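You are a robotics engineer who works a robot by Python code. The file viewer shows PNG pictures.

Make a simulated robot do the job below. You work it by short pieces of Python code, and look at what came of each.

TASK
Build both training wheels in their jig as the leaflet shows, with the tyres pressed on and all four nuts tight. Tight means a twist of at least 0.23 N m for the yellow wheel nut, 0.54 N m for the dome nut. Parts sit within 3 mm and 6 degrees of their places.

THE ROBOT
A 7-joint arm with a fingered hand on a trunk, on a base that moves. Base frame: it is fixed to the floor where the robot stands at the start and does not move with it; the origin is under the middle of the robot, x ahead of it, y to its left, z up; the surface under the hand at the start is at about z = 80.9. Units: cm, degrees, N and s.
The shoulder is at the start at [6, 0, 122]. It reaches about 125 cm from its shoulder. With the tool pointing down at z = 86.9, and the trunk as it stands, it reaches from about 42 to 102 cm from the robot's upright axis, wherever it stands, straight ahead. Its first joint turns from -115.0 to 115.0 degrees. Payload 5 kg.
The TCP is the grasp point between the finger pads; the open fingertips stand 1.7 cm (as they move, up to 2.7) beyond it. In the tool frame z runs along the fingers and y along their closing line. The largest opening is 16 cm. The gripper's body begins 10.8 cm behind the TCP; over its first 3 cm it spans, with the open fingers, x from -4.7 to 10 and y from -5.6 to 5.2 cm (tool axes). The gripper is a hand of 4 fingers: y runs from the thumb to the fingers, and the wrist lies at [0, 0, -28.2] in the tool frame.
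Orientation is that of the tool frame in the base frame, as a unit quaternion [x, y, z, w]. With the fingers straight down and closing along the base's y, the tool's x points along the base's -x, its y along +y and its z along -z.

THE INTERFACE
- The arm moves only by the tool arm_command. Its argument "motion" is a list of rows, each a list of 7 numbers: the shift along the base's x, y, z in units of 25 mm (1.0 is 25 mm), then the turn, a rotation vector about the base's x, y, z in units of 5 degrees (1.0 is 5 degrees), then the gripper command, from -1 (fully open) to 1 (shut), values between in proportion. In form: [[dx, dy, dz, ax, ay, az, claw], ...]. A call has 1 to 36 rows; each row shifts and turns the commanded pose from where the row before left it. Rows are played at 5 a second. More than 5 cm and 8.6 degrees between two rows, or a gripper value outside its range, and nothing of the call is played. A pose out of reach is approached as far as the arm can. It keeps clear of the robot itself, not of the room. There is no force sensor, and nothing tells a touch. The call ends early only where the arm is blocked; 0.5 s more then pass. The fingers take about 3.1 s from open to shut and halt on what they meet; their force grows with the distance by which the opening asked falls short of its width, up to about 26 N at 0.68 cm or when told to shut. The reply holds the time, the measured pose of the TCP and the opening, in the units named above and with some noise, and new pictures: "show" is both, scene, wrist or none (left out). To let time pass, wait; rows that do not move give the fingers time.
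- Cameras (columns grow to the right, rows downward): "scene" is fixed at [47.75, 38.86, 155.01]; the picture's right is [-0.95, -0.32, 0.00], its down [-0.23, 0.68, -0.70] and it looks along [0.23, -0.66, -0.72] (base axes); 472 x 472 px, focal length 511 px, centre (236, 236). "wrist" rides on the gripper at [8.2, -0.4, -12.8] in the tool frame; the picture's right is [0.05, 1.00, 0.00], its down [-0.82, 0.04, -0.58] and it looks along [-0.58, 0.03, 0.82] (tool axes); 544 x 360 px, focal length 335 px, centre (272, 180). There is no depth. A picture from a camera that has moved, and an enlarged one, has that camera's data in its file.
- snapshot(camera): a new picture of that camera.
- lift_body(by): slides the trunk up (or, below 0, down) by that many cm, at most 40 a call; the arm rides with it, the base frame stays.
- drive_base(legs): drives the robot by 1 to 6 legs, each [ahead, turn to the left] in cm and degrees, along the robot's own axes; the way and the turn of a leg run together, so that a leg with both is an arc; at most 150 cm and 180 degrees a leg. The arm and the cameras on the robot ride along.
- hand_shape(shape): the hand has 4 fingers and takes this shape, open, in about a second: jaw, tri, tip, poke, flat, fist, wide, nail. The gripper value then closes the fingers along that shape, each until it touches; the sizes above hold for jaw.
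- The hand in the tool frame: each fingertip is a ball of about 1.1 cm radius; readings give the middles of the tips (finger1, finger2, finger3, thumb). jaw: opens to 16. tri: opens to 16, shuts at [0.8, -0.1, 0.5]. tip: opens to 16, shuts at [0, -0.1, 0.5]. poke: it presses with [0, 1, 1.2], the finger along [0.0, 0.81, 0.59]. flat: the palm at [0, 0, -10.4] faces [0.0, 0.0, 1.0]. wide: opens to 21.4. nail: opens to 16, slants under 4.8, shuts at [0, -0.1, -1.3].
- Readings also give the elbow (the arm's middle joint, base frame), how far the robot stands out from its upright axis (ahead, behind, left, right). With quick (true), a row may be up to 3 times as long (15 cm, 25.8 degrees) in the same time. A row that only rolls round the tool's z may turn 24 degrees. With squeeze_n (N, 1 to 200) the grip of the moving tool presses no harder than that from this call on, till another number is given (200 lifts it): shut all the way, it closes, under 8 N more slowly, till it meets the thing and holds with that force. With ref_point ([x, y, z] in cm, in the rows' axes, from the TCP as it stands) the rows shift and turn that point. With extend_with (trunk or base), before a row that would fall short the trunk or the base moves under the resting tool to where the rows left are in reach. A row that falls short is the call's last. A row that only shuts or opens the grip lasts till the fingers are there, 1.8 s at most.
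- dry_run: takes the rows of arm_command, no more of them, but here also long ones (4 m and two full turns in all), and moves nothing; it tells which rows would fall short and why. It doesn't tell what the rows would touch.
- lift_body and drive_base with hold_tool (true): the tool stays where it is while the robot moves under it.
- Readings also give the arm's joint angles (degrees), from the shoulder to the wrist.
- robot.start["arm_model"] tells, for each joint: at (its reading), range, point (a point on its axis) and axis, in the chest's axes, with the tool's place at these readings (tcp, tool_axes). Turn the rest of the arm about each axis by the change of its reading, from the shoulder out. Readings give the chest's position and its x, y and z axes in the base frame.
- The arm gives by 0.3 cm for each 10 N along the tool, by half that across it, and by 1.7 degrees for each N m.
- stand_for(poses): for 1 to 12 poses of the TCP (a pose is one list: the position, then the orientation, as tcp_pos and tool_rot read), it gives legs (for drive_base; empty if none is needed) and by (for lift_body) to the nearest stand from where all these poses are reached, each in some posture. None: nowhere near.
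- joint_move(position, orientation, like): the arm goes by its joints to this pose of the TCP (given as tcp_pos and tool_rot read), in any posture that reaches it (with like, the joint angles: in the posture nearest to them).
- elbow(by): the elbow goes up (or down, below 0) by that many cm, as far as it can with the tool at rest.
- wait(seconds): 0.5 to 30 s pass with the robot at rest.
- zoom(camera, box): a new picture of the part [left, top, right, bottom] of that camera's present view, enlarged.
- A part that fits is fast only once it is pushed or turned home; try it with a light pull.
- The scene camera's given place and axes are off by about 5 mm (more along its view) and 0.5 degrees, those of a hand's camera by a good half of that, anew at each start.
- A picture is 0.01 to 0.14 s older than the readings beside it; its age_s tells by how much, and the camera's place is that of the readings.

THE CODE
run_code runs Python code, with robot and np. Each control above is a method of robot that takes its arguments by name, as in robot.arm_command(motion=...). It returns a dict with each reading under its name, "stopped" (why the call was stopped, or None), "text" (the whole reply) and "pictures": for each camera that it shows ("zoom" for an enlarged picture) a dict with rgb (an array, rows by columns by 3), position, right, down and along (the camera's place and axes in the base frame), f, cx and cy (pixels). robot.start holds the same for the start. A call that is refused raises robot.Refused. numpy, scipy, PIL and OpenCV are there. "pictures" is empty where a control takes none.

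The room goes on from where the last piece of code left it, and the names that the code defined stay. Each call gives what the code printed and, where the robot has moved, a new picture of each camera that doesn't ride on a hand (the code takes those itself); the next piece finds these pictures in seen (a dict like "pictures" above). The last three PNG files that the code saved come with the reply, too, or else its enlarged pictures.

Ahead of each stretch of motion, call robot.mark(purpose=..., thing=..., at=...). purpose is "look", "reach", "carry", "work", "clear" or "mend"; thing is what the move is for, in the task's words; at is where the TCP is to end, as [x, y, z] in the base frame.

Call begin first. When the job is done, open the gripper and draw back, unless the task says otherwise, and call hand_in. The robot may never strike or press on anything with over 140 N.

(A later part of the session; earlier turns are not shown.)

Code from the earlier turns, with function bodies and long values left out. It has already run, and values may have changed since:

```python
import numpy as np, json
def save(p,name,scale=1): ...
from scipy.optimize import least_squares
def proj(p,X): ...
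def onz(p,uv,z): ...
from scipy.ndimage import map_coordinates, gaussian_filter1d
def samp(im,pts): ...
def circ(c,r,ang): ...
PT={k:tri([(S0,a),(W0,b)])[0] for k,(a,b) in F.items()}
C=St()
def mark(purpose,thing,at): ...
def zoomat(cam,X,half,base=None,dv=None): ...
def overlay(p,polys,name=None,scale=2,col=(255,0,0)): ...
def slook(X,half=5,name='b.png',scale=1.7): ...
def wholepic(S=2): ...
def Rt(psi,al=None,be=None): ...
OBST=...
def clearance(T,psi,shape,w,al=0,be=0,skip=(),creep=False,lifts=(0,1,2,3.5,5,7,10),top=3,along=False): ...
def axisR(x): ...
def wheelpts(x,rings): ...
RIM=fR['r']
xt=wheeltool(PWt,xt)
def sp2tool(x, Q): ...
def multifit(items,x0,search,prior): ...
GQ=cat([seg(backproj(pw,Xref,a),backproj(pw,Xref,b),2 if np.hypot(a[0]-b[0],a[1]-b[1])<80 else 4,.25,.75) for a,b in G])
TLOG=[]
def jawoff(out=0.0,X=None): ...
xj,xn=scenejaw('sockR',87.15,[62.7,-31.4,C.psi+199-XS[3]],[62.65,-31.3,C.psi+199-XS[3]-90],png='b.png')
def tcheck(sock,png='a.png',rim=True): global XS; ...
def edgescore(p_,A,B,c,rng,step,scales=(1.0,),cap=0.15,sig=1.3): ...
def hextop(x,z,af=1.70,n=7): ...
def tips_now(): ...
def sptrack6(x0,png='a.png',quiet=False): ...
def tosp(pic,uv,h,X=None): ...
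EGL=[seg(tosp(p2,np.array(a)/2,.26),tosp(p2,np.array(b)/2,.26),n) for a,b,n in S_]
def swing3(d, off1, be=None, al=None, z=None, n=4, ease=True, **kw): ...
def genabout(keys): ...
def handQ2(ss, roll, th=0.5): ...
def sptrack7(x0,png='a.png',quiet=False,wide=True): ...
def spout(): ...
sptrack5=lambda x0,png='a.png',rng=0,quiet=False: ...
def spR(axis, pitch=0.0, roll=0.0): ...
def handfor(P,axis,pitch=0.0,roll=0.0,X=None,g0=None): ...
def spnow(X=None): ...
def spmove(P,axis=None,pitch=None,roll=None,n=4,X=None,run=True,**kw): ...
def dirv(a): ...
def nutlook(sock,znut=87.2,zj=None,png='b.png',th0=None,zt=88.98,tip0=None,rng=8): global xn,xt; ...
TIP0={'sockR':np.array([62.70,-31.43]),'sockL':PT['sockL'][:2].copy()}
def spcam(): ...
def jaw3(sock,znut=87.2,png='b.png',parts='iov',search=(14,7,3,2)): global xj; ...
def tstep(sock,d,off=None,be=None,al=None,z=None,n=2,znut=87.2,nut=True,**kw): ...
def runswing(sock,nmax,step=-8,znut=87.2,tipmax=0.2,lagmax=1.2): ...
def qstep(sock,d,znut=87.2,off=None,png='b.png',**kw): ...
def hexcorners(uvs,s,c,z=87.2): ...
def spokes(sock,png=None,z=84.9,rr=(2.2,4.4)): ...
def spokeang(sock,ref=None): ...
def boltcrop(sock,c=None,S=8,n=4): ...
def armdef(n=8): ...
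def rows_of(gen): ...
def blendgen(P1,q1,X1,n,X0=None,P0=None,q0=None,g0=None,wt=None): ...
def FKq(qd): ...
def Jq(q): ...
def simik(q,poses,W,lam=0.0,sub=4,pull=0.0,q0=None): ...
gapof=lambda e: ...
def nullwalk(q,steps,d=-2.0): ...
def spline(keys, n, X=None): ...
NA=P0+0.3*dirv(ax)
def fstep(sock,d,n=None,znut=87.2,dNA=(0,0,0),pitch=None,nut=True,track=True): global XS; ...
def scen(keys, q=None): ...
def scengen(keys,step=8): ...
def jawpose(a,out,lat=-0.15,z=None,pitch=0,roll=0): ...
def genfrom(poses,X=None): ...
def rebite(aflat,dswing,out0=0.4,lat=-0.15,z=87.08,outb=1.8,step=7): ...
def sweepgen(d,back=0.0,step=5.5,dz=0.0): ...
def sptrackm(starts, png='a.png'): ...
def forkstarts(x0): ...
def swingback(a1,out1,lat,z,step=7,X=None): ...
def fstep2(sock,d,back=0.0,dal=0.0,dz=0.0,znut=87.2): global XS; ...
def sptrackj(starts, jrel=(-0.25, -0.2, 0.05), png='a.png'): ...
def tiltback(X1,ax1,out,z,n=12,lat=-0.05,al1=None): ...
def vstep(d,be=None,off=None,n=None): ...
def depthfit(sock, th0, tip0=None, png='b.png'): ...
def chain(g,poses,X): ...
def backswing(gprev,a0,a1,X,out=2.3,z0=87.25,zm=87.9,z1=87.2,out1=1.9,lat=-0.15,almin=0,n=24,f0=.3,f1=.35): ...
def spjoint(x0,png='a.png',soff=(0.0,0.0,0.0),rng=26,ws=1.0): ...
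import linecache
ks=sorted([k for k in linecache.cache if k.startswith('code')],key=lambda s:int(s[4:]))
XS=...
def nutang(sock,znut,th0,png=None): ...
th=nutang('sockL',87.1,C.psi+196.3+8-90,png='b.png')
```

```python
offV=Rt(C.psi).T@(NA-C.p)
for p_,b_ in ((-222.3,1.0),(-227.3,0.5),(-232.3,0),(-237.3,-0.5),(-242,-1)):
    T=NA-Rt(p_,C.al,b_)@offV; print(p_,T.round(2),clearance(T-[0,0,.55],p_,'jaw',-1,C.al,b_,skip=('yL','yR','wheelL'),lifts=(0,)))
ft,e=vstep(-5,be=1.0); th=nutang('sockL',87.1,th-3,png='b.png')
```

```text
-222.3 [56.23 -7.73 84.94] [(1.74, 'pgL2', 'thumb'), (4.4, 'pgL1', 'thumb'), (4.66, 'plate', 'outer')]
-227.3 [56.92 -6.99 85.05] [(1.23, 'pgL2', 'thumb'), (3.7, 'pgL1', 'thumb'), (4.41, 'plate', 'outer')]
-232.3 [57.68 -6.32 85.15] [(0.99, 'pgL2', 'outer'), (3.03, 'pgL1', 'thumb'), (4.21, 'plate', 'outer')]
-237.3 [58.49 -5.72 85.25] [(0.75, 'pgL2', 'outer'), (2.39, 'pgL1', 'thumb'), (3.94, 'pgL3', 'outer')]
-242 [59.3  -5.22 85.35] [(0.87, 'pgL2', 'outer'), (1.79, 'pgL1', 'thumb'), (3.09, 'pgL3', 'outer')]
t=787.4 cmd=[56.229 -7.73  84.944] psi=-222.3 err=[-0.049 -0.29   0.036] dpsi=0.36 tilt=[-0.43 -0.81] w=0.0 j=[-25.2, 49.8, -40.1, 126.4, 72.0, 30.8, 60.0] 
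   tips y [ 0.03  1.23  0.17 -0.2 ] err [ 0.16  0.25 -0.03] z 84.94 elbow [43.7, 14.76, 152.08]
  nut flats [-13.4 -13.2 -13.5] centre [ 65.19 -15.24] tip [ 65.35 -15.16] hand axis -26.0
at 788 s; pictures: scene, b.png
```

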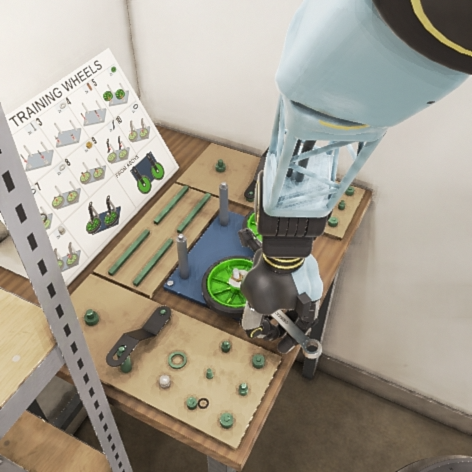

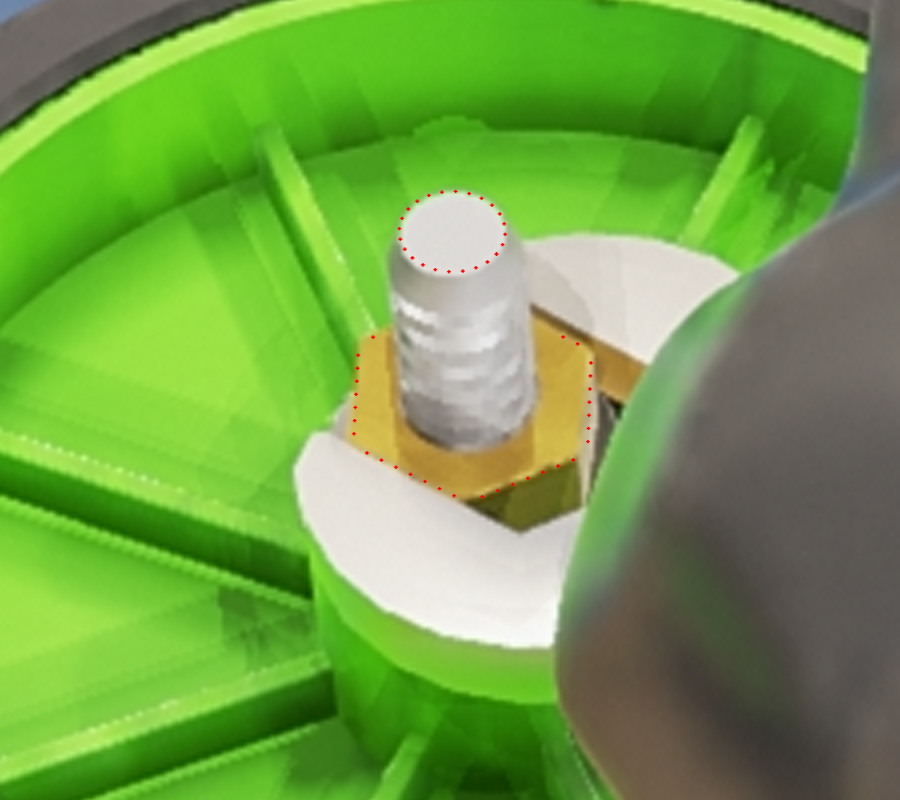

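```python
ft,e=vstep(-5,be=0.8); th=nutang('sockL',87.1,th-3,png='b.png'); save(wholepic(2),'a.png')
```

```text
t=790.3 cmd=[56.928 -7.003 84.985] psi=-227.3 err=[-0.188 -0.177  0.115] dpsi=0.42 tilt=[-0.36 -0.84] w=0.0 j=[-26.7, 50.4, -41.1, 125.6, 71.6, 31.8, 66.5] 
   tips y [ 0.03  1.23  0.17 -0.2 ] err [ 0.    0.26 -0.12] z 84.98 elbow [43.31, 15.65, 151.22]
  nut flats [-19.5 -20.3 -19.6] centre [ 65.27 -15.18] tip [ 65.42 -15.1 ] hand axis -31.0
at 791 s; pictures: scene, b.png, a.png
```

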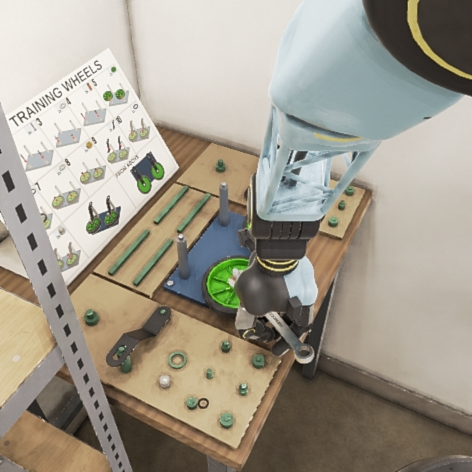

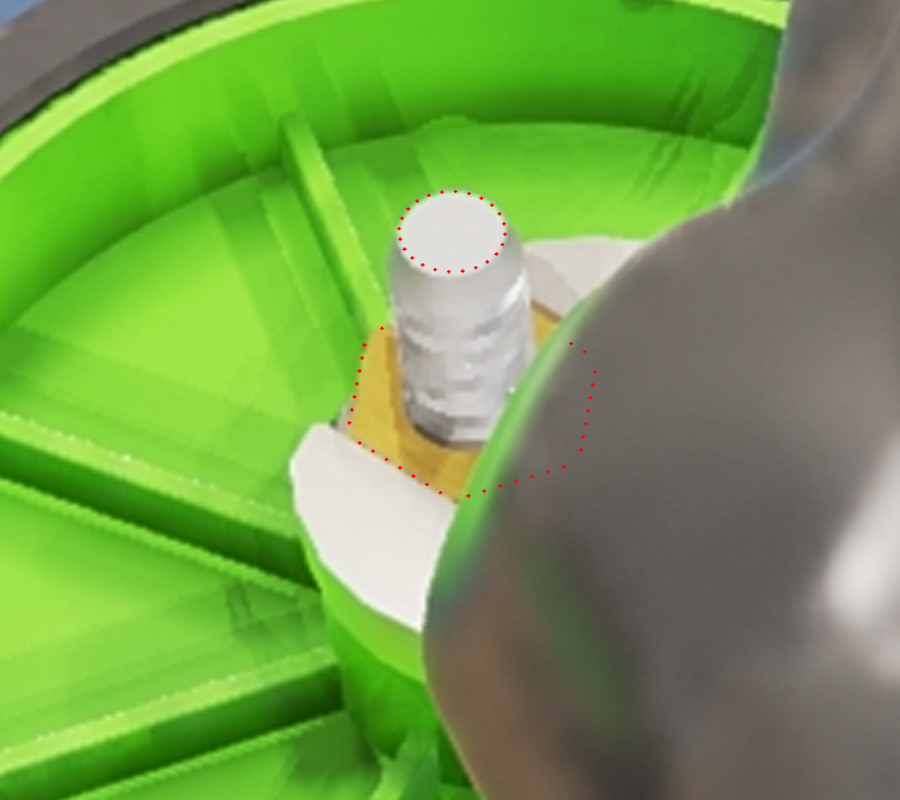

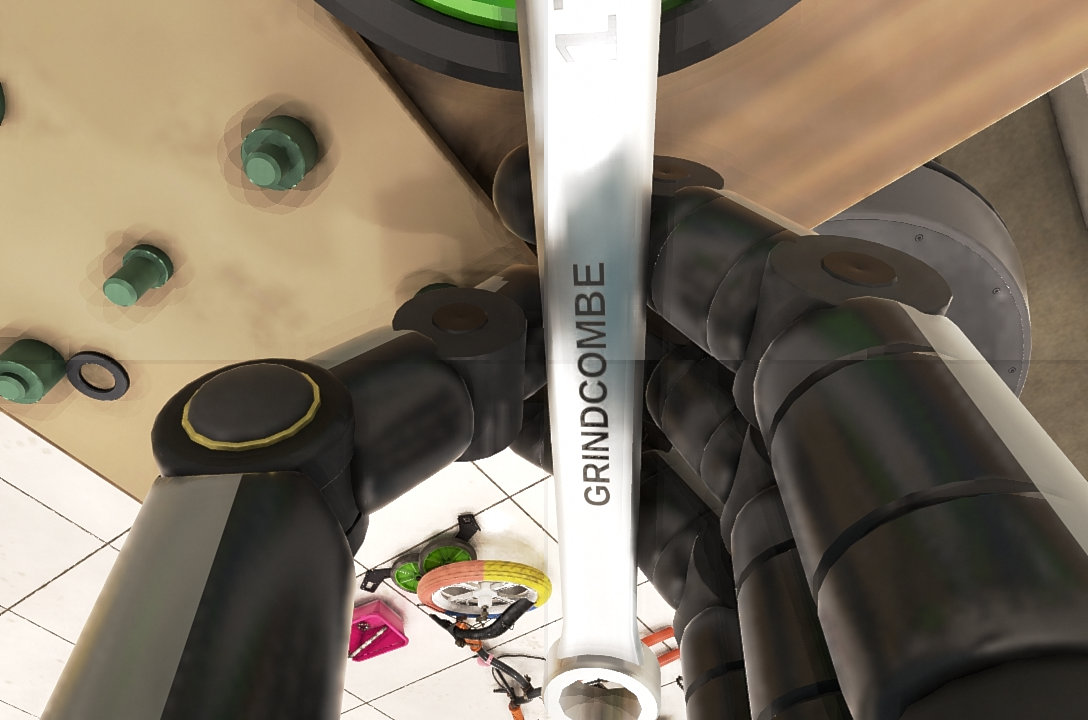

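```python
ft,e=vstep(-5,be=0.5)
slook([64.95,-15.46,86.5],8,'b.png',1.9); save(wholepic(2),'a.png')
```

```text
t=794.0 cmd=[57.686 -6.336 85.045] psi=-232.3 err=[-0.006 -0.264  0.045] dpsi=0.25 tilt=[-0.15 -0.31] w=0.0 j=[-28.2, 51.3, -42.2, 124.3, 70.5, 33.8, 74.0] 
   tips y [ 0.03  1.23  0.17 -0.2 ] err [ 0.21  0.17 -0.04] z 85.05 elbow [43.32, 16.85, 150.84]
at 795 s; pictures: scene, b.png, a.png
```

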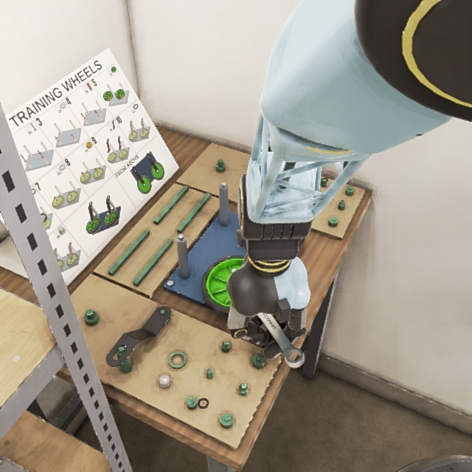

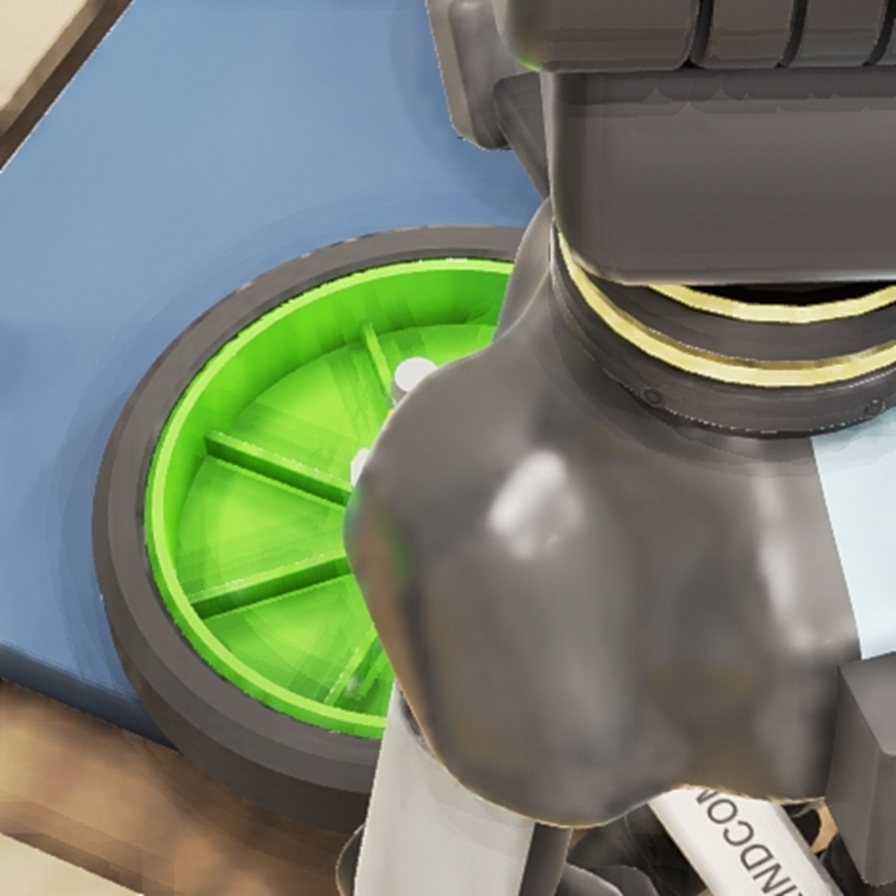

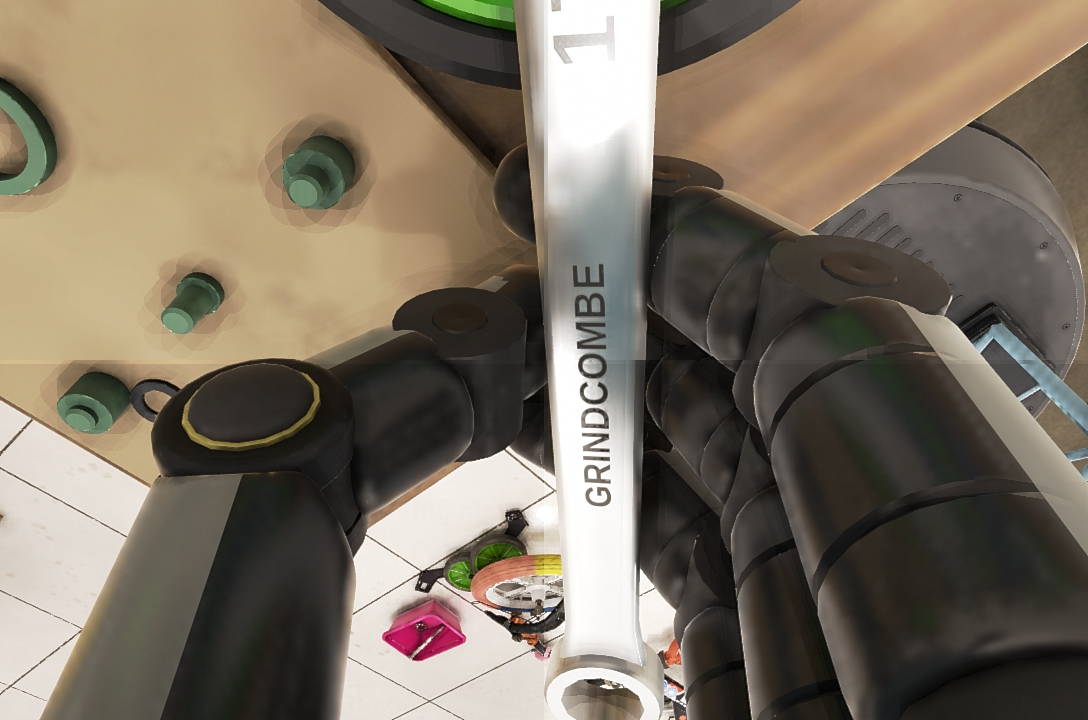

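```python
pw=wholepic(2)
print(GQ[0].min(0),GQ[0].max(0),[(e[0].min(0).round(2),e[0].max(0).round(2)) for e in EGL])
Ec=EGL[0][0].mean(0) if True else None
for e in EGL: print(e[0].mean(0), proj(pw,sp2tool(XS,e[0].mean(0))))
print(proj(pw,sp2tool(XS,GQ[0].mean(0))),proj(pw,sp2tool(XS,(0,0,.55))))
```

```text
[13.819 -0.402  0.33 ] [14.87   0.433  0.33 ] [(array([10.46, -0.12,  0.26]), array([10.47,  0.22,  0.26])), (array([10.53,  0.31,  0.26]), array([10.78,  0.31,  0.26])), (array([10.54, -0.19,  0.26]), array([10.79, -0.18,  0.26])), (array([ 9.92, -0.12,  0.26]), array([9.92, 0.22, 0.26])), (array([ 9.82, -0.12,  0.26]), array([9.82, 0.22, 0.26])), (array([10.84,  0.26,  0.26]), array([10.84,  0.29,  0.26])), (array([10.86, -0.16,  0.26]), array([10.86, -0.13,  0.26])), (array([10.55,  0.12,  0.26]), array([10.55,  0.2 ,  0.26])), (array([10.56, -0.09,  0.26]), array([10.56,  0.  ,  0.26]))]
[10.467  0.054  0.26 ] [[586.228 283.426]]
[10.656  0.308  0.26 ] [[571.058 272.143]]
[10.669 -0.184  0.26 ] [[601.541 272.209]]
[9.922 0.053 0.26 ] [[584.647 313.745]]
[9.822 0.051 0.26 ] [[584.487 319.121]]
[10.842  0.277  0.26 ] [[573.432 261.35 ]]
[10.857 -0.144  0.26 ] [[599.792 261.18 ]]
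[10.551  0.163  0.26 ] [[579.734 278.454]]
[10.558 -0.041  0.26 ] [[592.316 278.387]]
[[604.067  17.522]] [[566.989 700.781]]
at 797 s; pictures: 4179_zoom.png, 4180_zoom.png, 4181_zoom.png
```

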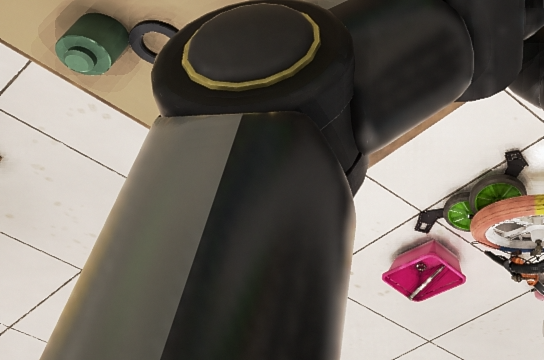

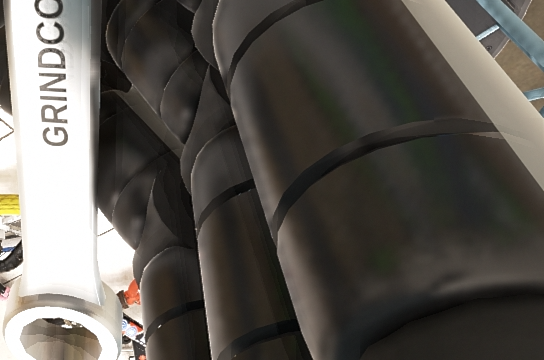

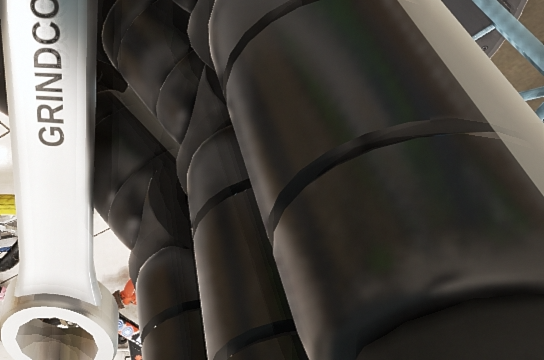

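```python
x0=np.array([1.5,1.3,-3.0,-7,-6,-4.])
Q=np.array([[0,0,.55],[10.467,.054,.26],[13.9,0,.33]]); uv=np.array([[603,701],[589,286],[585,56]])
x1=least_squares(lambda x:np.r_[(proj(pw,sp2tool(x,Q))-uv).ravel()*[1,1,1,1,.4,.2],(x-x0)*[1,1,1,.1,.1,1]],x0).x; print(x1)
XS=spjoint(x1,rng=14); print(spnow(),spcam())
s=zoomat('scene',[65.4,-15.1,88.98],2); tipm=lambda x:(circ([x[0],x[1],88.98],.38,np.radians(np.arange(0,360,15))),circ([x[0],x[1],88.98],.38,np.radians(np.arange(0,360,15))+.01))
A,B=tipm(xt); _,d,_=edgescore(s,A,B,proj(s,np.r_[xt,88.98])[0],10,1,sig=1.0); print('tip',np.ravel(onz(s,proj(s,np.r_[xt,88.98])[0]+d,88.98)))
print(RIM)
```

```text
[ 1.584  0.892 -2.997 -6.31  -5.822 -4.03 ]
spanner [  1.589   0.804  -3.066  -6.372  -5.892 -11.441] rms 0.1 jaw [11.014 -0.631 -2.006] score 1.0
spanner [  1.589   0.804  -3.066  -6.372  -5.89  -11.465] rms 0.11 jaw [11.015 -0.631 -2.006] score 1.0
spanner [  1.589   0.805  -3.065  -6.365  -5.893 -11.425] rms 0.11 jaw [11.014 -0.629 -2.005] score 0.99
(array([ 64.908, -14.652,  87.147]), array([-30.628,  -5.388, -11.436])) (array([ 65.042, -14.621,  87.223]), array([-30.493,  -5.735, -11.327]))
tip [ 65.663 -14.932  88.98 ]
5.308580317358227
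at 800 s; pictures: a.png
```

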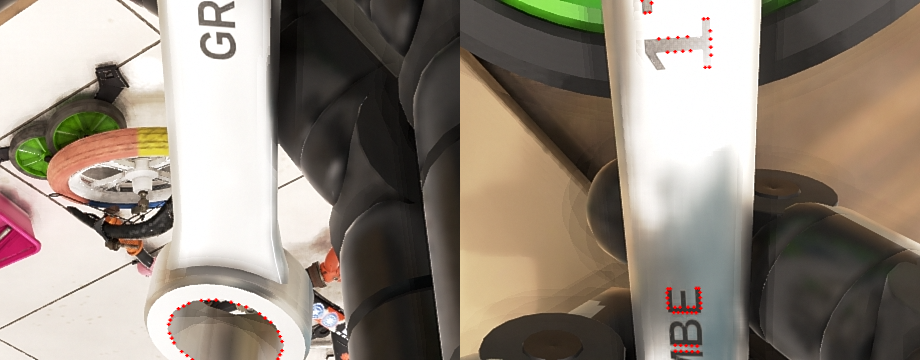

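```python
for t in TLOG[-22:]:
    print(round(t['psi'],1),t['XS'].round(2),t['ft'][:,1],t['err'].round(2),round(t['dpsi'],2),t.get('rim',np.zeros(3)).round(2))
for l in C.log[-95:-30]:
    print(l[0],l[1].round(2),round(l[2],1))
```

```text
-156.8 [ 1.55  0.62 -2.6  -1.35 -6.5  -0.67] [-0.5   1.53 -0.58  0.49] [-0.14 -0.04  0.07] 0.24 [10.85  0.01 -0.16]
-163.8 [ 1.6   0.63 -2.44 -1.12 -5.7  -0.69] [ 0.5   1.37  0.42 -0.29] [-0.2  -0.2   0.16] 0.25 [10.81  0.06 -0.11]
-170.8 [ 1.51  0.52 -2.07  0.35 -3.53 -5.28] [ 0.28  1.22  0.23 -0.11] [-0.1   0.06  0.23] -0.02 [10.74 -0.05  0.39]
-170.8 [ 1.51  0.63 -2.11 -1.19 -3.05  1.95] [ 0.28  1.22  0.23 -0.11] [-0.1   0.06  0.23] -0.02 [10.73 -0.05  0.43]
-178.8 [ 1.57  0.54 -2.28  0.26 -5.14  1.84] [-0.64  1.7  -0.72  0.81] [-0.08 -0.08  0.1 ] 0.17 [10.97  0.12 -0.4 ]
-186.8 [ 1.44  0.36 -2.43  5.77 -0.73  1.19] [ 0.57  1.03  0.46 -0.97] [-0.13 -0.2   0.03] -0.21 [11.05  0.1  -0.43]
-194.8 [ 1.93 -0.01 -1.55  7.01  0.85 -2.72] [ 0.2   1.58  0.14 -0.16] [ 0.01 -0.12  0.27] -0.14 [11.2  -0.03  0.16]
-202.8 [ 1.83  0.52 -1.99 -0.99 -3.91  0.41] [-0.07  1.09 -0.14 -0.15] [-0.05 -0.13  0.24] -0.19 [11.12  0.03  0.01]
-210.8 [ 1.35  0.52 -1.67 -0.54 -1.93 -1.93] [-0.07  1.17  0.07 -0.21] [-0.12 -0.06  0.13] 0.02 [11.3   0.06 -0.33]
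-218.8 [ 2.    0.49 -1.9  -0.26 -2.51  0.02] [-0.07  1.17  0.07 -0.21] [0.06 0.06 0.01] -0.15 [11.38  0.12 -0.13]
-217.3 [ 2.37  0.47 -1.53 -0.18 -1.08  0.63] [-0.03  0.93  0.15 -0.4 ] [-0.11 -0.05  0.08] -0.16 [12.05 -0.3   0.33]
-224.0 [ 1.74  0.35 -2.46 -0.21  1.69  0.14] [ 0.12  0.84  0.15 -0.59] [-0.01 -0.11  0.14] -0.06 [10.8   0.17 -0.07]
-221.0 [ 1.24  0.39 -1.72  0.81 -2.28 -0.74] [ 0.12  0.84  0.1  -0.59] [-0.09 -0.06 -0.13] 0.03 [11.6  -0.24  0.2 ]
-108.6 [ 0.7   0.49 -2.26 -0.21 -4.23 -2.11] [-0.05  0.99 -0.04 -0.35] [-0.05 -0.14  0.11] 0.09 [10.52  0.05  0.08]
-117.6 [ 0.7   0.46 -2.26 -1.14 -3.06 -2.03] [-0.09  0.99 -0.04 -0.35] [ 0.15 -0.21  0.17] -0.26 [10.49 -0.17 -0.1 ]
-125.6 [ 0.55  0.62 -2.42 -3.44 -4.19 -0.6 ] [-0.09  1.99  0.14 -0.03] [ 0.39 -0.21  0.34] 0.5 [10.3  -0.44 -0.1 ]
-133.6 [ 0.55  0.59 -2.43 -5.1  -5.56  0.19] [-0.09  3.05  0.14 -0.03] [ 0.78 -0.41  0.51] 0.65 [10.41 -0.02 -0.06]
-122.6 [ 0.58  0.57 -2.44 -1.1  -4.77 -2.43] [ 0.01  1.29 -0.13 -0.07] [ 0.04 -0.    0.09] -0.19 [10.62 -0.12 -0.2 ]
-131.6 [ 0.48  0.64 -2.47 -1.82 -4.6  -3.31] [ 0.01  1.29  0.04 -0.07] [-0.03  0.1   0.01] -0.26 [10.46 -0.11 -0.29]
-139.6 [ 0.54  0.67 -2.5  -1.71 -4.59 -3.45] [ 0.01  1.29  0.04 -0.07] [ 0.16 -0.02  0.09] -0.03 [10.54 -0.07 -0.32]
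-147.6 [ 0.66  0.78 -2.93 -2.01 -1.43  7.94] [ 0.01  1.29  0.04 -0.07] [-0.08 -0.23  0.06] 0.24 [10.43 -0.12 -0.41]
-155.6 [ 0.7   0.81 -2.96 -2.2  -1.32  7.7 ] [ 0.01  1.29  0.04 -0.07] [-0.12 -0.08  0.06] -0.05 [10.48 -0.1  -0.46]
538.5 [ 55.73 -40.58  84.67] -127.8
540.0 [ 55.77 -40.53  84.17] -127.8
541.3 [ 55.85 -40.2   85.3 ] -127.8
542.6 [ 56.05 -39.67  85.59] -127.8
543.7 [ 54.94 -38.73  84.83] -135.8
544.6 [ 54.08 -37.74  84.83] -142.8
545.4 [ 53.35 -36.66  84.83] -149.8
546.3 [ 52.67 -35.53  84.4 ] -156.8
547.2 [ 52.22 -34.29  84.4 ] -163.8
548.5 [ 51.93 -33.    84.4 ] -170.8
549.5 [ 51.62 -31.4   84.57] -178.8
551.0 [ 51.64 -29.85  84.21] -186.8
552.2 [ 51.68 -28.33  85.55] -194.8
553.1 [ 52.32 -26.92  84.32] -202.8
553.9 [ 52.93 -25.5   84.49] -210.8
554.9 [ 53.74 -24.08  84.6 ] -218.8
556.0 [ 52.8  -23.95  84.7 ] -217.3
559.0 [ 54.95 -23.74  85.17] -224.0
560.2 [ 53.6  -23.68  85.16] -221.0
565.3 [ 60.51 -43.7   85.14] -101.0
567.5 [ 60.93 -43.5   85.91] -97.7
569.4 [ 60.93 -43.07  86.47] -97.0
570.4 [ 60.47 -42.52  86.54] -98.0
571.9 [ 60.22 -41.41  86.46] -98.5
574.7 [ 59.19 -41.26  85.18] -108.6
575.7 [ 57.76 -40.5   84.6 ] -117.6
576.6 [ 56.5  -39.83  84.81] -125.6
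577.3 [ 55.36 -38.9   84.81] -133.6
579.1 [ 56.9  -40.22  85.47] -122.6
579.9 [ 55.65 -39.12  85.5 ] -131.6
580.7 [ 54.5  -38.18  85.36] -139.6
581.4 [ 53.72 -36.85  84.65] -147.6
585.4 [ 53.02 -35.56  84.65] -155.6
594.1 [ 52.62 -34.54  84.65] -161.6
595.2 [ 52.33 -33.48  84.65] -167.6
601.3 [ 51.52 -32.66  84.61] -172.6
606.8 [ 51.75 -33.91  84.93] -166.6
608.3 [ 52.36 -33.77  84.75] -165.6
609.1 [ 51.89 -32.23  84.72] -174.6
610.0 [ 51.85 -31.11  84.72] -180.6
610.8 [ 51.92 -29.99  84.72] -186.6
611.7 [ 52.15 -28.7   84.72] -193.6
612.5 [ 52.53 -27.45  84.72] -200.6
613.4 [ 53.07 -26.25  84.72] -207.6
614.1 [ 53.85 -24.98  84.72] -215.6
615.0 [ 54.8  -23.82  84.72] -223.6
620.3 [ 55.48 -23.17  84.72] -228.6
628.9 [ 56.51 -22.37  84.72] -235.6
634.6 [ 54.93 -23.69  84.72] -224.6
636.4 [ 55.54 -23.09  85.62] -224.2
637.9 [ 55.54 -23.09  85.62] -224.2
639.5 [ 55.59 -23.06  86.28] -224.0
640.5 [ 54.07 -22.31  86.36] -224.0
644.8 [ 53.3  -18.9   86.32] -159.7
646.1 [ 53.99 -18.47  86.29] -160.6
647.1 [ 54.5  -18.05  86.35] -160.9
648.2 [ 54.24 -16.2   86.35] -170.9
654.2 [ 54.61 -12.53  86.35] -190.9
658.2 [56.22 -9.2  86.35] -210.9
665.9 [58.57 -6.84 86.35] -228.9
669.8 [61.18 -5.44 86.35] -244.9
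680.5 [ 53.01 -14.39  86.3 ] -182.6
681.8 [ 53.81 -13.92  86.35] -183.7
685.4 [61.46 -4.81 86.29] -248.2
694.2 [60.   -3.5  86.56] -247.5
at 800 s; pictures: none, as the robot has not moved
```

```python
s=zoomat('scene',[65.2,-15.3,86],6.5); ims=[s['rgb']]+[zoomat('scene',[65.2,-15.3,86],6.5)['rgb'] for k in range(3)]; s['rgb']=np.mean(ims,0).astype(np.uint8)
im=s['rgb'].astype(float); gp=dict(s); gm=np.clip(im[...,1]-im[...,2],0,255); gp['rgb']=np.stack([gm]*3,-1).astype(np.uint8)
def wm(x): return wheelpts(x,[(RIM,0,[(-112,60)])])
def tm(x):
    Rm=axisR(x[3:5]); a=np.radians(np.arange(0,360,15)); return circ([0,0,3.37],.38,a)@Rm.T+x[:3],circ([0,0,3.37],.38,a+.01)@Rm.T+x[:3]
x0=np.array([65.3,-15.25,85.65,-5.3,6.0])
xw,rms=multifit([(gp,wm),(s,tm)],x0,(10,6,3,2),lambda x:(x-x0)*[.3,.3,.3,.01,.01]); ax=axisR(xw[3:])[:,2]
print(xw.round(2),rms,'head top centre',(xw[:3]-ax*2.6).round(2))
overlay(s,[wm(xw)[0],tm(xw)[0]],'b.png',2)
```

```text
[ 65.04 -14.43  86.61  -6.61   7.35] 0.2178994395000321 head top centre [ 64.71 -14.73  84.05]
at 802 s; pictures: b.png
```

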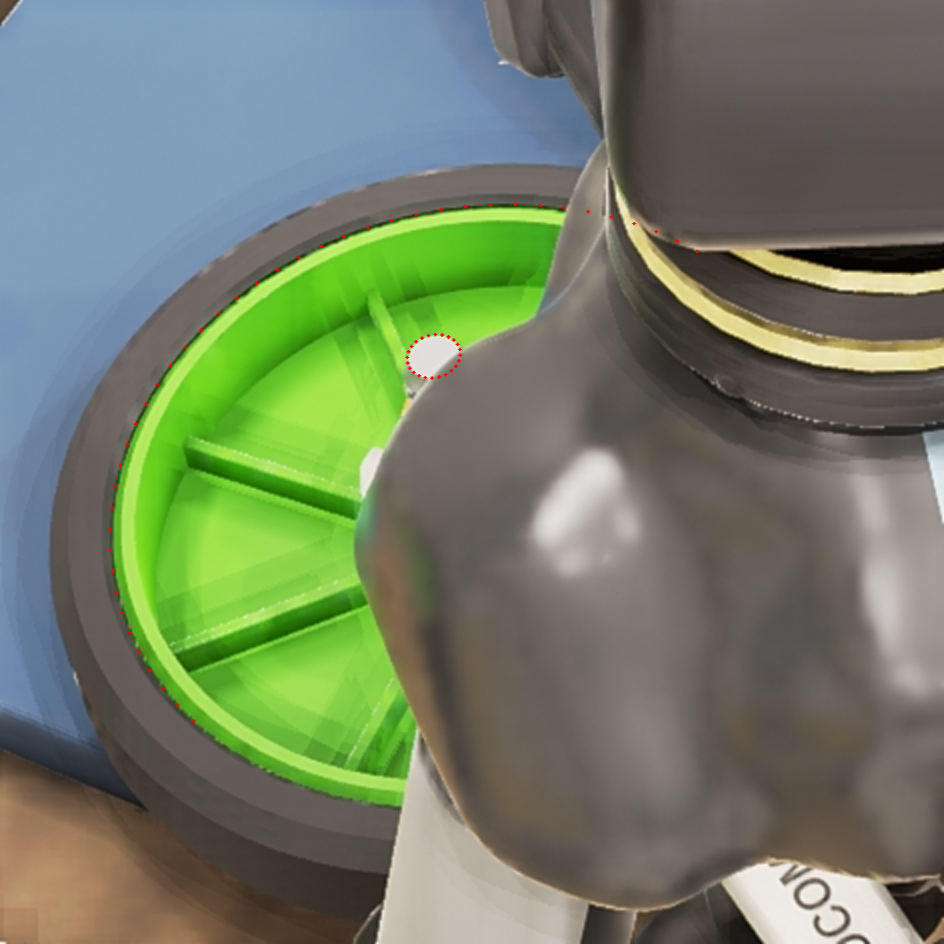

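```python
def wheelfit(sock,x0,arc=(-112,60),png=None,zf=85.63,tip=True):
    s=zoomat('scene',np.r_[PT[sock][:2],86],6.5); s['rgb']=np.mean([s['rgb']]+[zoomat('scene',np.r_[PT[sock][:2],86],6.5)['rgb'] for k in range(2)],0).astype(np.uint8)
    im=s['rgb'].astype(float); gp=dict(s); gm=np.clip(im[...,1]-im[...,2],0,255); gp['rgb']=np.stack([gm]*3,-1).astype(np.uint8)
    wm=lambda x:wheelpts(x,[(RIM,0,[arc])]); x0=np.array(x0,float); x0[2]=zf
    xw,rms=multifit([(gp,wm)]+([(s,tm)] if tip else []),x0,(12,8,5,3,2),lambda x:(x-x0)*[.3,.3,100,.01,.01]); ax=axisR(xw[3:])[:,2]
    # spoke angle in the wheel's frame
    Rm=axisR(xw[3:]); an=np.radians(np.arange(arc[0],arc[1],.25)); prof=0
    for r_ in np.linspace(2.6,4.4,10):
        uv=proj(s,np.c_[r_*np.cos(an),r_*np.sin(an),0*an-0.75]@Rm.T+xw[:3]); prof=prof+np.log(samp(s['rgb'],uv[None])[0]+12.).mean(1)
    g=np.abs(gaussian_filter1d(prof,3,order=1)); ph=np.degrees(np.angle((g**2*np.exp(8j*an)).sum()))/8
    print('  wheel',xw.round(2),'rms',round(rms,2),'head',(xw[:3]-ax*2.6).round(2),'spokes',round(ph,1))
    if png: overlay(s,[wm(xw)[0],tm(xw)[0]],png,2)
    return xw
xw=wheelfit('sockL',[65.27,-15.13,85.65,-6.6,7.3])
mark('mend','yellow wheel nut',NA-Rt(C.psi+12,C.al,3.0)@(Rt(C.psi).T@(NA-C.p)))
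ft,e=vstep(12,be=3.0,n=5)
xw=wheelfit('sockL',[65.05,-15.35,85.65,-2,2],png='b.png'); save(wholepic(2),'a.png')
```

```text
wheel [ 65.37 -15.2   85.63  -7.12   7.3 ] rms 0.25 head [ 65.04 -15.52  83.07] spokes -0.6
t=805.1 cmd=[56.026 -8.087 84.542] psi=-220.3 err=[-0.086 -0.253  0.128] dpsi=0.17 tilt=[-1.88 -2.48] w=0.0 j=[-24.0, 48.9, -37.8, 127.7, 75.1, 26.7, 55.1] 
   tips y [ 0.03  1.23 -0.07 -0.2 ] err [ 0.1   0.25 -0.12] z 84.54 elbow [43.63, 13.62, 152.18]
  wheel [ 65.   -15.46  85.63  -0.37   0.19] rms 0.19 head [ 64.99 -15.48  83.03] spokes 1.2
at 805 s; pictures: scene, b.png, a.png
```

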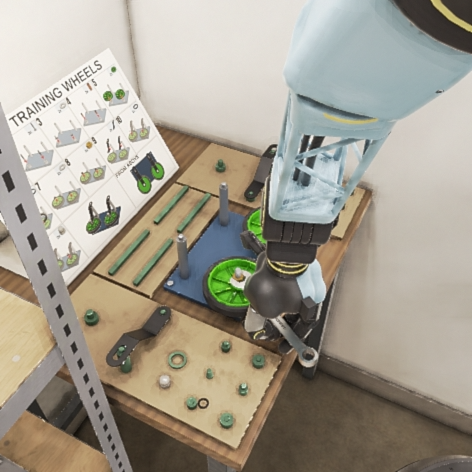

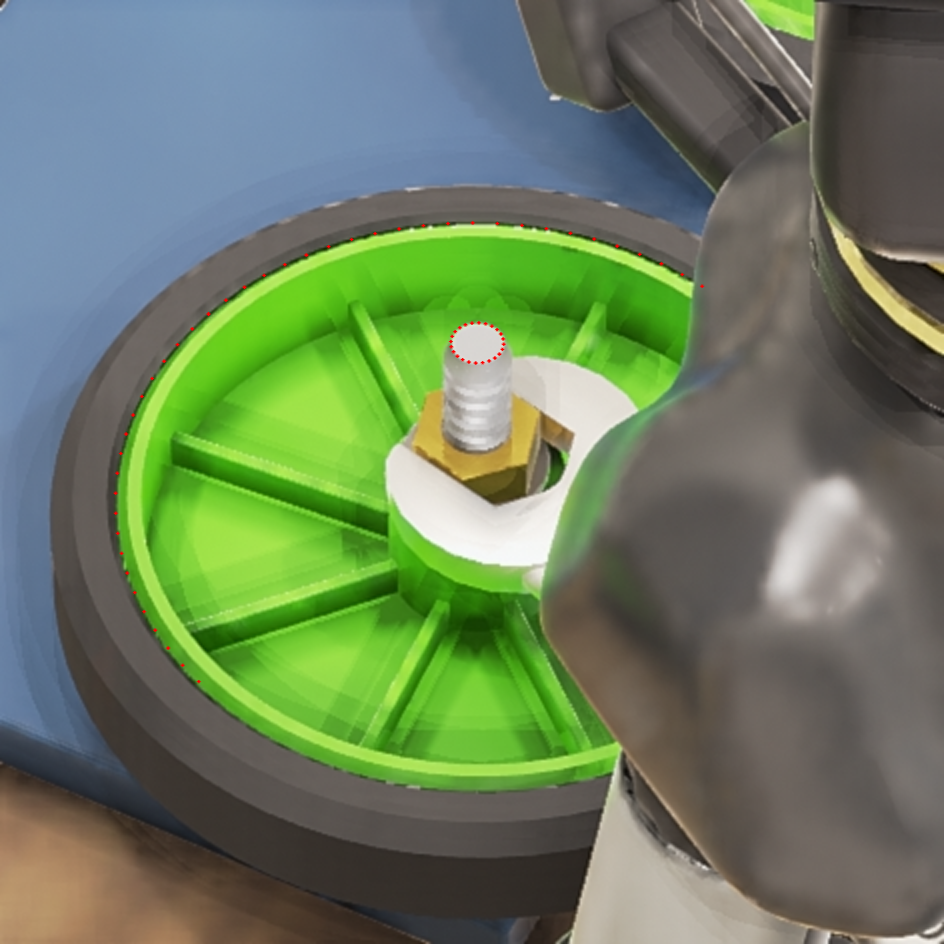

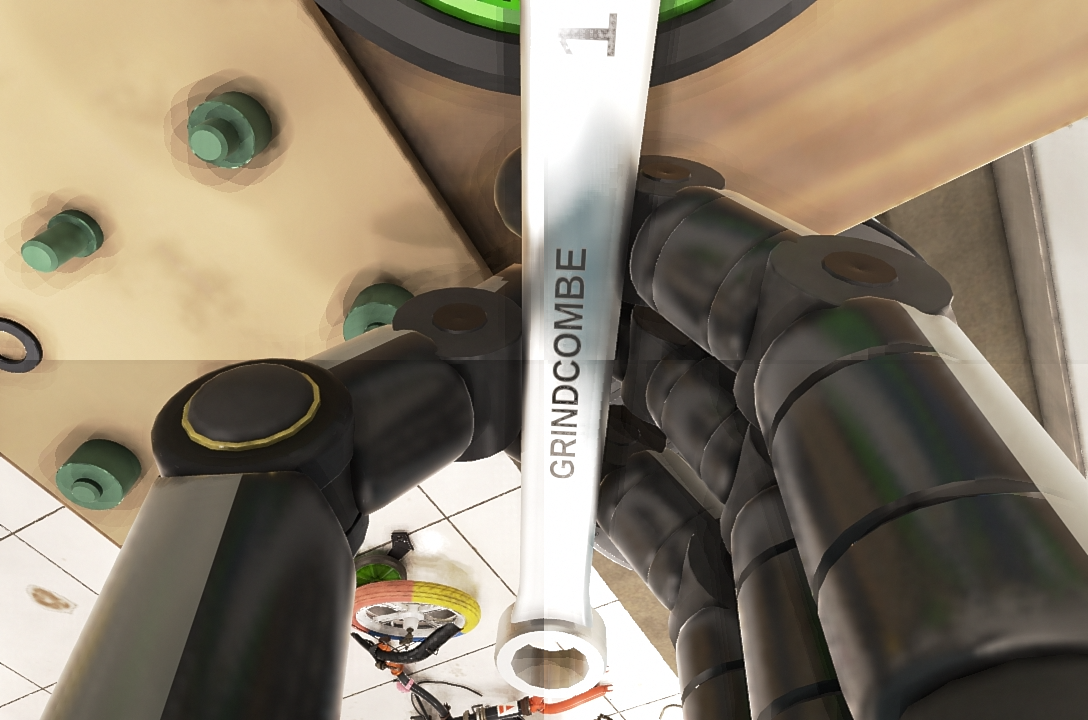

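```python
XS=spjoint([1.6,0.4,-2.3,0,-3,0],rng=24,png='a.png'); print(spnow(),spcam())
xt=TIP0['sockL'].copy(); th=nutang('sockL',87.1,-112,png='b.png')
```

```text
spanner [ 1.562  0.498 -2.395 -1.007 -3.901 -3.736] rms 0.2 jaw [11.115 -0.057 -1.717] score 1.06
spanner [ 1.562  0.497 -2.395 -1.004 -3.901 -3.652] rms 0.22 jaw [11.115 -0.057 -1.718] score 1.06
spanner [ 1.562  0.497 -2.394 -1.006 -3.904 -3.649] rms 0.22 jaw [11.114 -0.057 -1.717] score 1.06
(array([ 64.458, -15.166,  86.839]), array([-23.993,  -0.901,  -3.728])) (array([ 64.483, -15.146,  87.072]), array([-23.854,  -0.812,  -3.724]))
  nut flats [-22.7 -22.8 -23. ] centre [ 65.01 -15.41] tip [ 65.01 -15.47] hand axis -24.0
at 805 s; pictures: a.png, b.png
```

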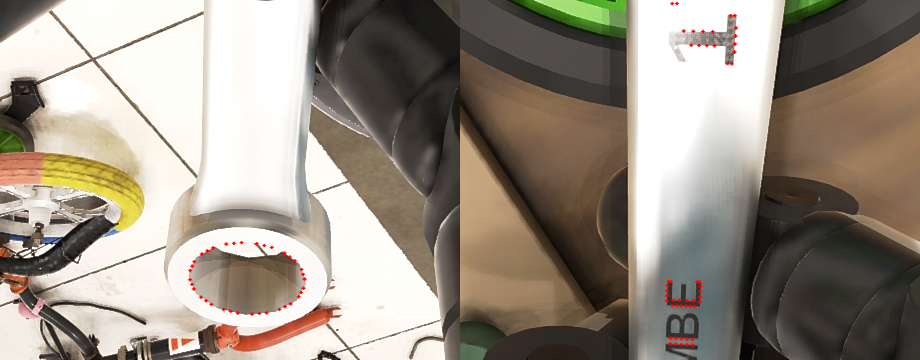

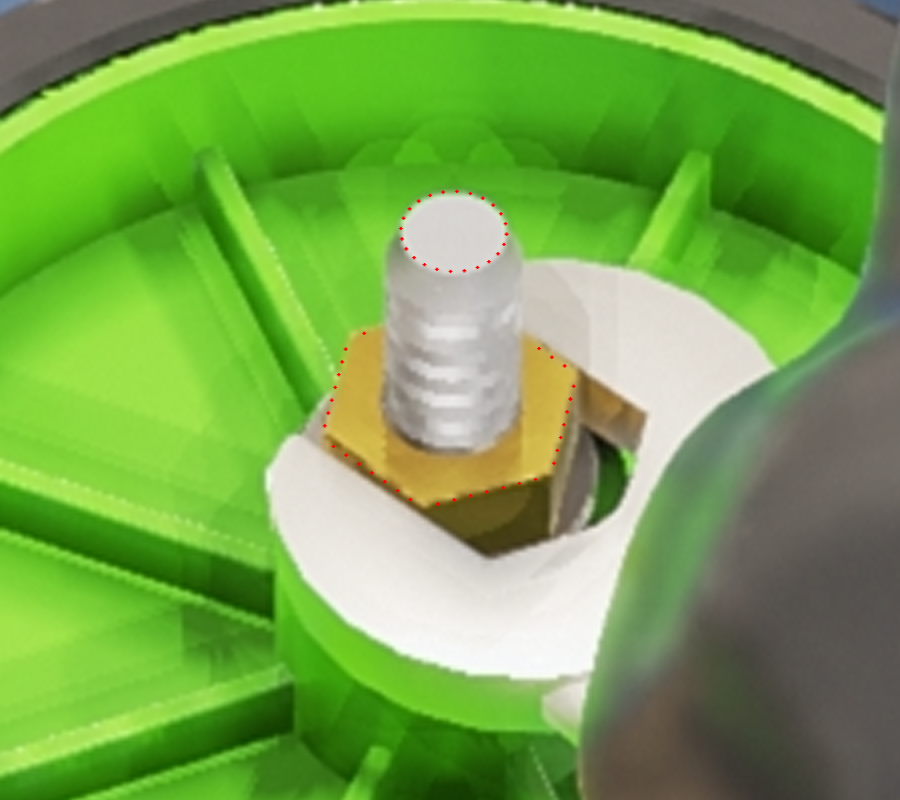

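```python
for k in ('pgL1','pgL2','pgL3','pgL4','slpL'):
    f=OBST[k]
    gx,gy=np.meshgrid(np.arange(48,74,.1),np.arange(-8,10,.1)); d=f(np.c_[gx.ravel(),gy.ravel(),np.full(gx.size,90.)]); i=np.where(d<d.min()+1e-6)[0]; c=np.array([gx.ravel()[i].mean(),gy.ravel()[i].mean()])
    print(k,c.round(2),'top',round(90-d.min(),2),'r from bolt',round(np.linalg.norm(c-NA[:2]),2),'psi',round(np.degrees(np.arctan2(*(NA[:2]-c)[::-1]))-180,1))
ft=np.array(C.last['fingertips']); offV=Rt(C.psi).T@(NA-C.p); print(offV)
for be_ in (3.5,3.0,2.0):
    out=[]
    for p_ in np.arange(-222,-300,-6):
        T=NA-Rt(p_,C.al,be_)@offV+[.12,-.16,.08]; P=ft@Rt(p_,C.al,be_).T+T
        out.append(min((round(float((OBST[k](P)-1.15).min()),2),k) for k in ('pgL1','pgL2','pgL3','pgL4','slpL','ringL')))
    print(be_,round(T[2],2),out)
```

```text
pgL1 [63.47 -4.62] top 82.9 r from bolt 10.9 psi -262.7
pgL2 [57.52 -3.75] top 82.3 r from bolt 13.79 psi -237.9
pgL3 [58.3  1.8] top 82.95 r from bolt 18.43 psi -249.2
pgL4 [59.08  7.36] top 82.3 r from bolt 23.51 psi -255.8
slpL [64.25  0.96] top 82.9 r from bolt 16.4 psi -267.9
[11.593 -0.109 -1.865]
3.5 84.52 [(2.2, 'pgL2'), (1.02, 'pgL2'), (0.43, 'pgL2'), (0.43, 'pgL2'), (0.75, 'pgL2'), (0.67, 'pgL1'), (0.22, 'pgL1'), (-0.47, 'pgL1'), (-0.53, 'pgL1'), (-0.2, 'pgL1'), (0.82, 'pgL1'), (1.41, 'ringL'), (1.57, 'ringL')]
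3.0 84.62 [(2.27, 'pgL2'), (1.12, 'pgL2'), (0.56, 'pgL2'), (0.56, 'pgL2'), (0.85, 'pgL2'), (0.75, 'pgL1'), (0.32, 'pgL1'), (-0.37, 'pgL1'), (-0.43, 'pgL1'), (-0.12, 'pgL1'), (0.87, 'pgL1'), (1.53, 'ringL'), (1.67, 'ringL')]
2.0 84.82 [(2.41, 'pgL2'), (1.33, 'pgL2'), (0.81, 'pgL2'), (0.81, 'pgL2'), (0.95, 'pgL2'), (0.92, 'pgL1'), (0.53, 'pgL1'), (-0.17, 'pgL1'), (-0.23, 'pgL1'), (0.05, 'pgL1'), (0.97, 'pgL1'), (1.77, 'ringL'), (1.9, 'ringL')]
at 805 s; pictures: none, as the robot has not moved
```

```python
mark('work','yellow wheel nut',NA-Rt(C.psi-25)@offV)
xw=np.array([65.1,-15.35,85.63,-3,3.])
for d in (-12,-5,-5):
    ft,e=vstep(d); xw=wheelfit('sockL',xw,arc=(-100,45),tip=C.psi>-234,png='b.png')
    if ft[2,1]>0.26 or np.hypot(*xw[3:])>9.5: break
XS=spjoint([1.589,0.804,-3.0,-6,-5.9,-9],rng=24,png='a.png'); print(spnow(),spcam())
```

```text
t=806.2 cmd=[57.746 -6.412 84.542] psi=-232.3 err=[-0.156 -0.248  0.068] dpsi=0.09 tilt=[-2.08 -1.91] w=0.0 j=[-28.3, 51.0, -41.1, 125.5, 73.7, 30.0, 71.8] 
   tips y [ 0.13  1.23  0.23 -0.2 ] err [ 0.1   0.27 -0.06] z 84.54 elbow [43.24, 16.66, 151.34]
  wheel [ 65.   -15.47  85.63  -0.21   0.6 ] rms 0.2 head [ 64.97 -15.48  83.03] spokes -4.0
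t=807.3 cmd=[58.559 -5.828 84.542] psi=-237.3 err=[-0.299 -0.182  0.208] dpsi=0.17 tilt=[-1.91 -1.83] w=0.0 j=[-29.5, 51.9, -42.0, 124.4, 73.0, 31.3, 78.4] 
   tips y [ 0.25  1.23  0.29 -0.2 ] err [ 0.    0.35 -0.21] z 84.54 elbow [43.38, 17.64, 150.21]
  wheel [ 64.99 -15.38  85.63  -1.27   0.31] rms 0.02 head [ 64.97 -15.44  83.03] spokes -4.7
spanner [ 1.65   0.888 -2.841 -4.935 -3.477 -2.567] rms 0.32 jaw [11.147 -0.321 -2.242] score 0.95
spanner [ 1.65   0.889 -2.842 -4.935 -3.48  -2.661] rms 0.35 jaw [11.147 -0.32  -2.242] score 0.94
spanner [  1.668   0.96   -2.947  -5.073  -3.945 -14.984] rms 0.25 jaw [11.153 -0.258 -2.188] score 0.82
(array([ 64.777, -14.924,  87.365]), array([-37.072,  -0.483,  -2.764])) (array([ 64.749, -15.016,  87.462]), array([-36.728,  -0.937,  -2.187]))
at 809 s; pictures: scene, b.png, a.png
```

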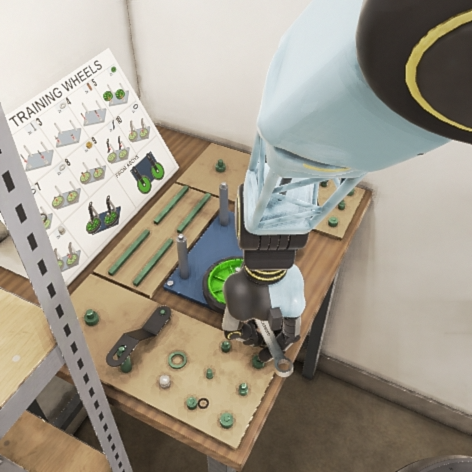

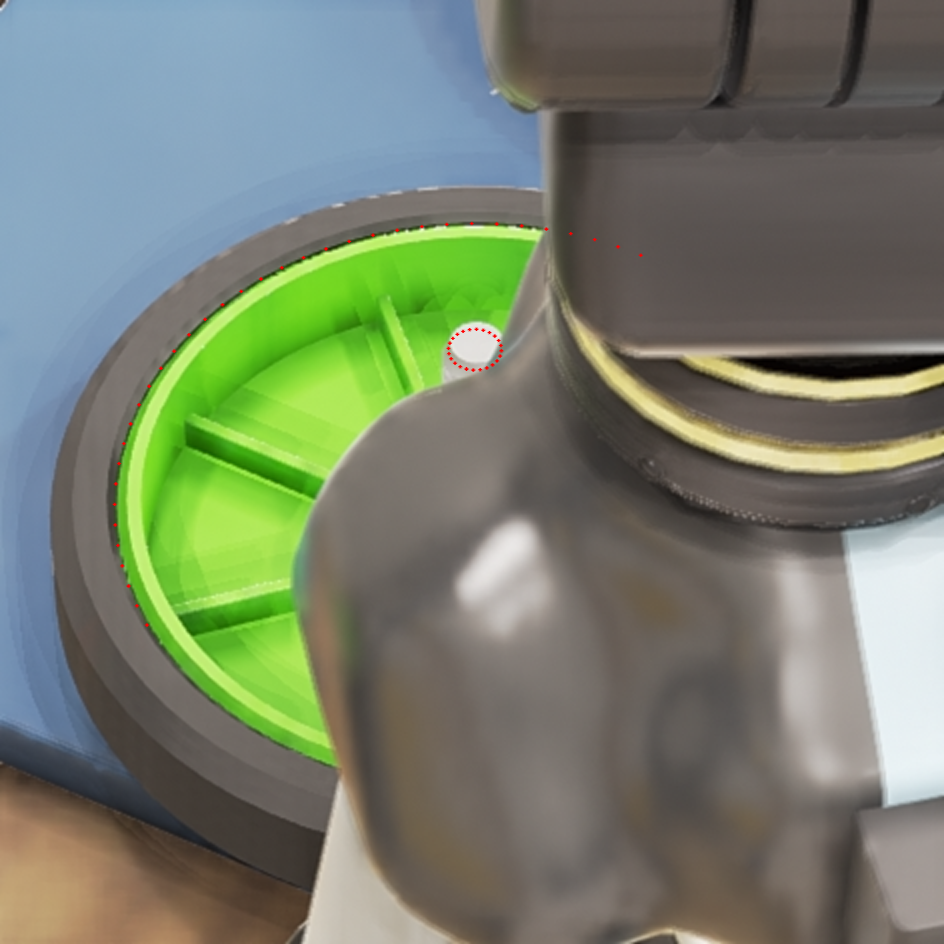

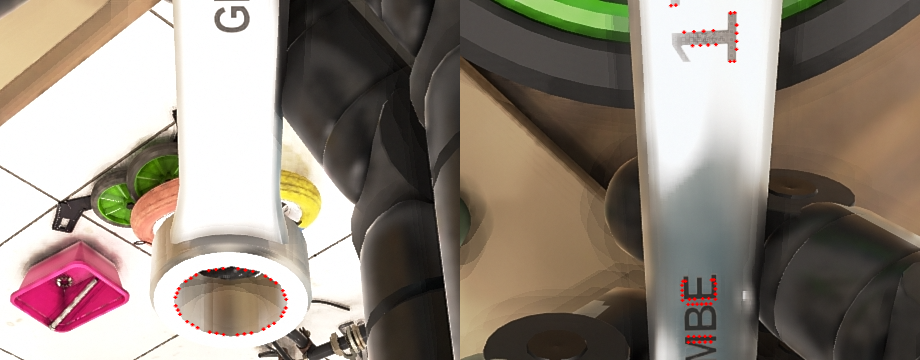

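```python
r=swing3(-4,None,z=NA[2]-0.12,n=2); print(np.array(r['fingertips'])[:,1],Rt(C.psi).T@(np.array(r['tcp_pos'])-C.p))
xw=wheelfit('sockL',xw,arc=(-95,45),tip=False,png='b.png')
XS=spjoint(XS,rng=20,png='a.png'); print(spnow(),spcam())
```

```text
t=811.4 cmd=[59.244 -5.412 84.422] psi=-241.3 err=[-0.234 -0.258  0.048] dpsi=0.12 tilt=[-2.29 -1.84] w=0.0 j=[-30.7, 52.7, -42.7, 123.5, 72.8, 31.9, 83.7] 
[ 0.25  1.23  0.47 -0.2 ] [ 0.116  0.329 -0.042]
  wheel [ 65.   -15.4   85.63  -1.14   0.56] rms 0.02 head [ 64.97 -15.45  83.03] spokes -4.9
spanner [ 1.614  1.007 -2.774 -5.391 -5.31  -2.669] rms 0.21 jaw [11.078 -0.275 -1.869] score 1.11
spanner [ 1.615  1.007 -2.775 -5.394 -5.303 -2.64 ] rms 0.22 jaw [11.078 -0.276 -1.872] score 1.11
spanner [ 1.615  1.006 -2.776 -5.397 -5.303 -2.616] rms 0.22 jaw [11.078 -0.278 -1.872] score 1.1
(array([ 64.749, -14.899,  86.868]), array([-40.624,  -2.318,  -2.89 ])) (array([ 64.661, -15.187,  86.949]), array([-40.318,  -2.38 ,  -2.38 ]))
at 812 s; pictures: scene, b.png, a.png
```

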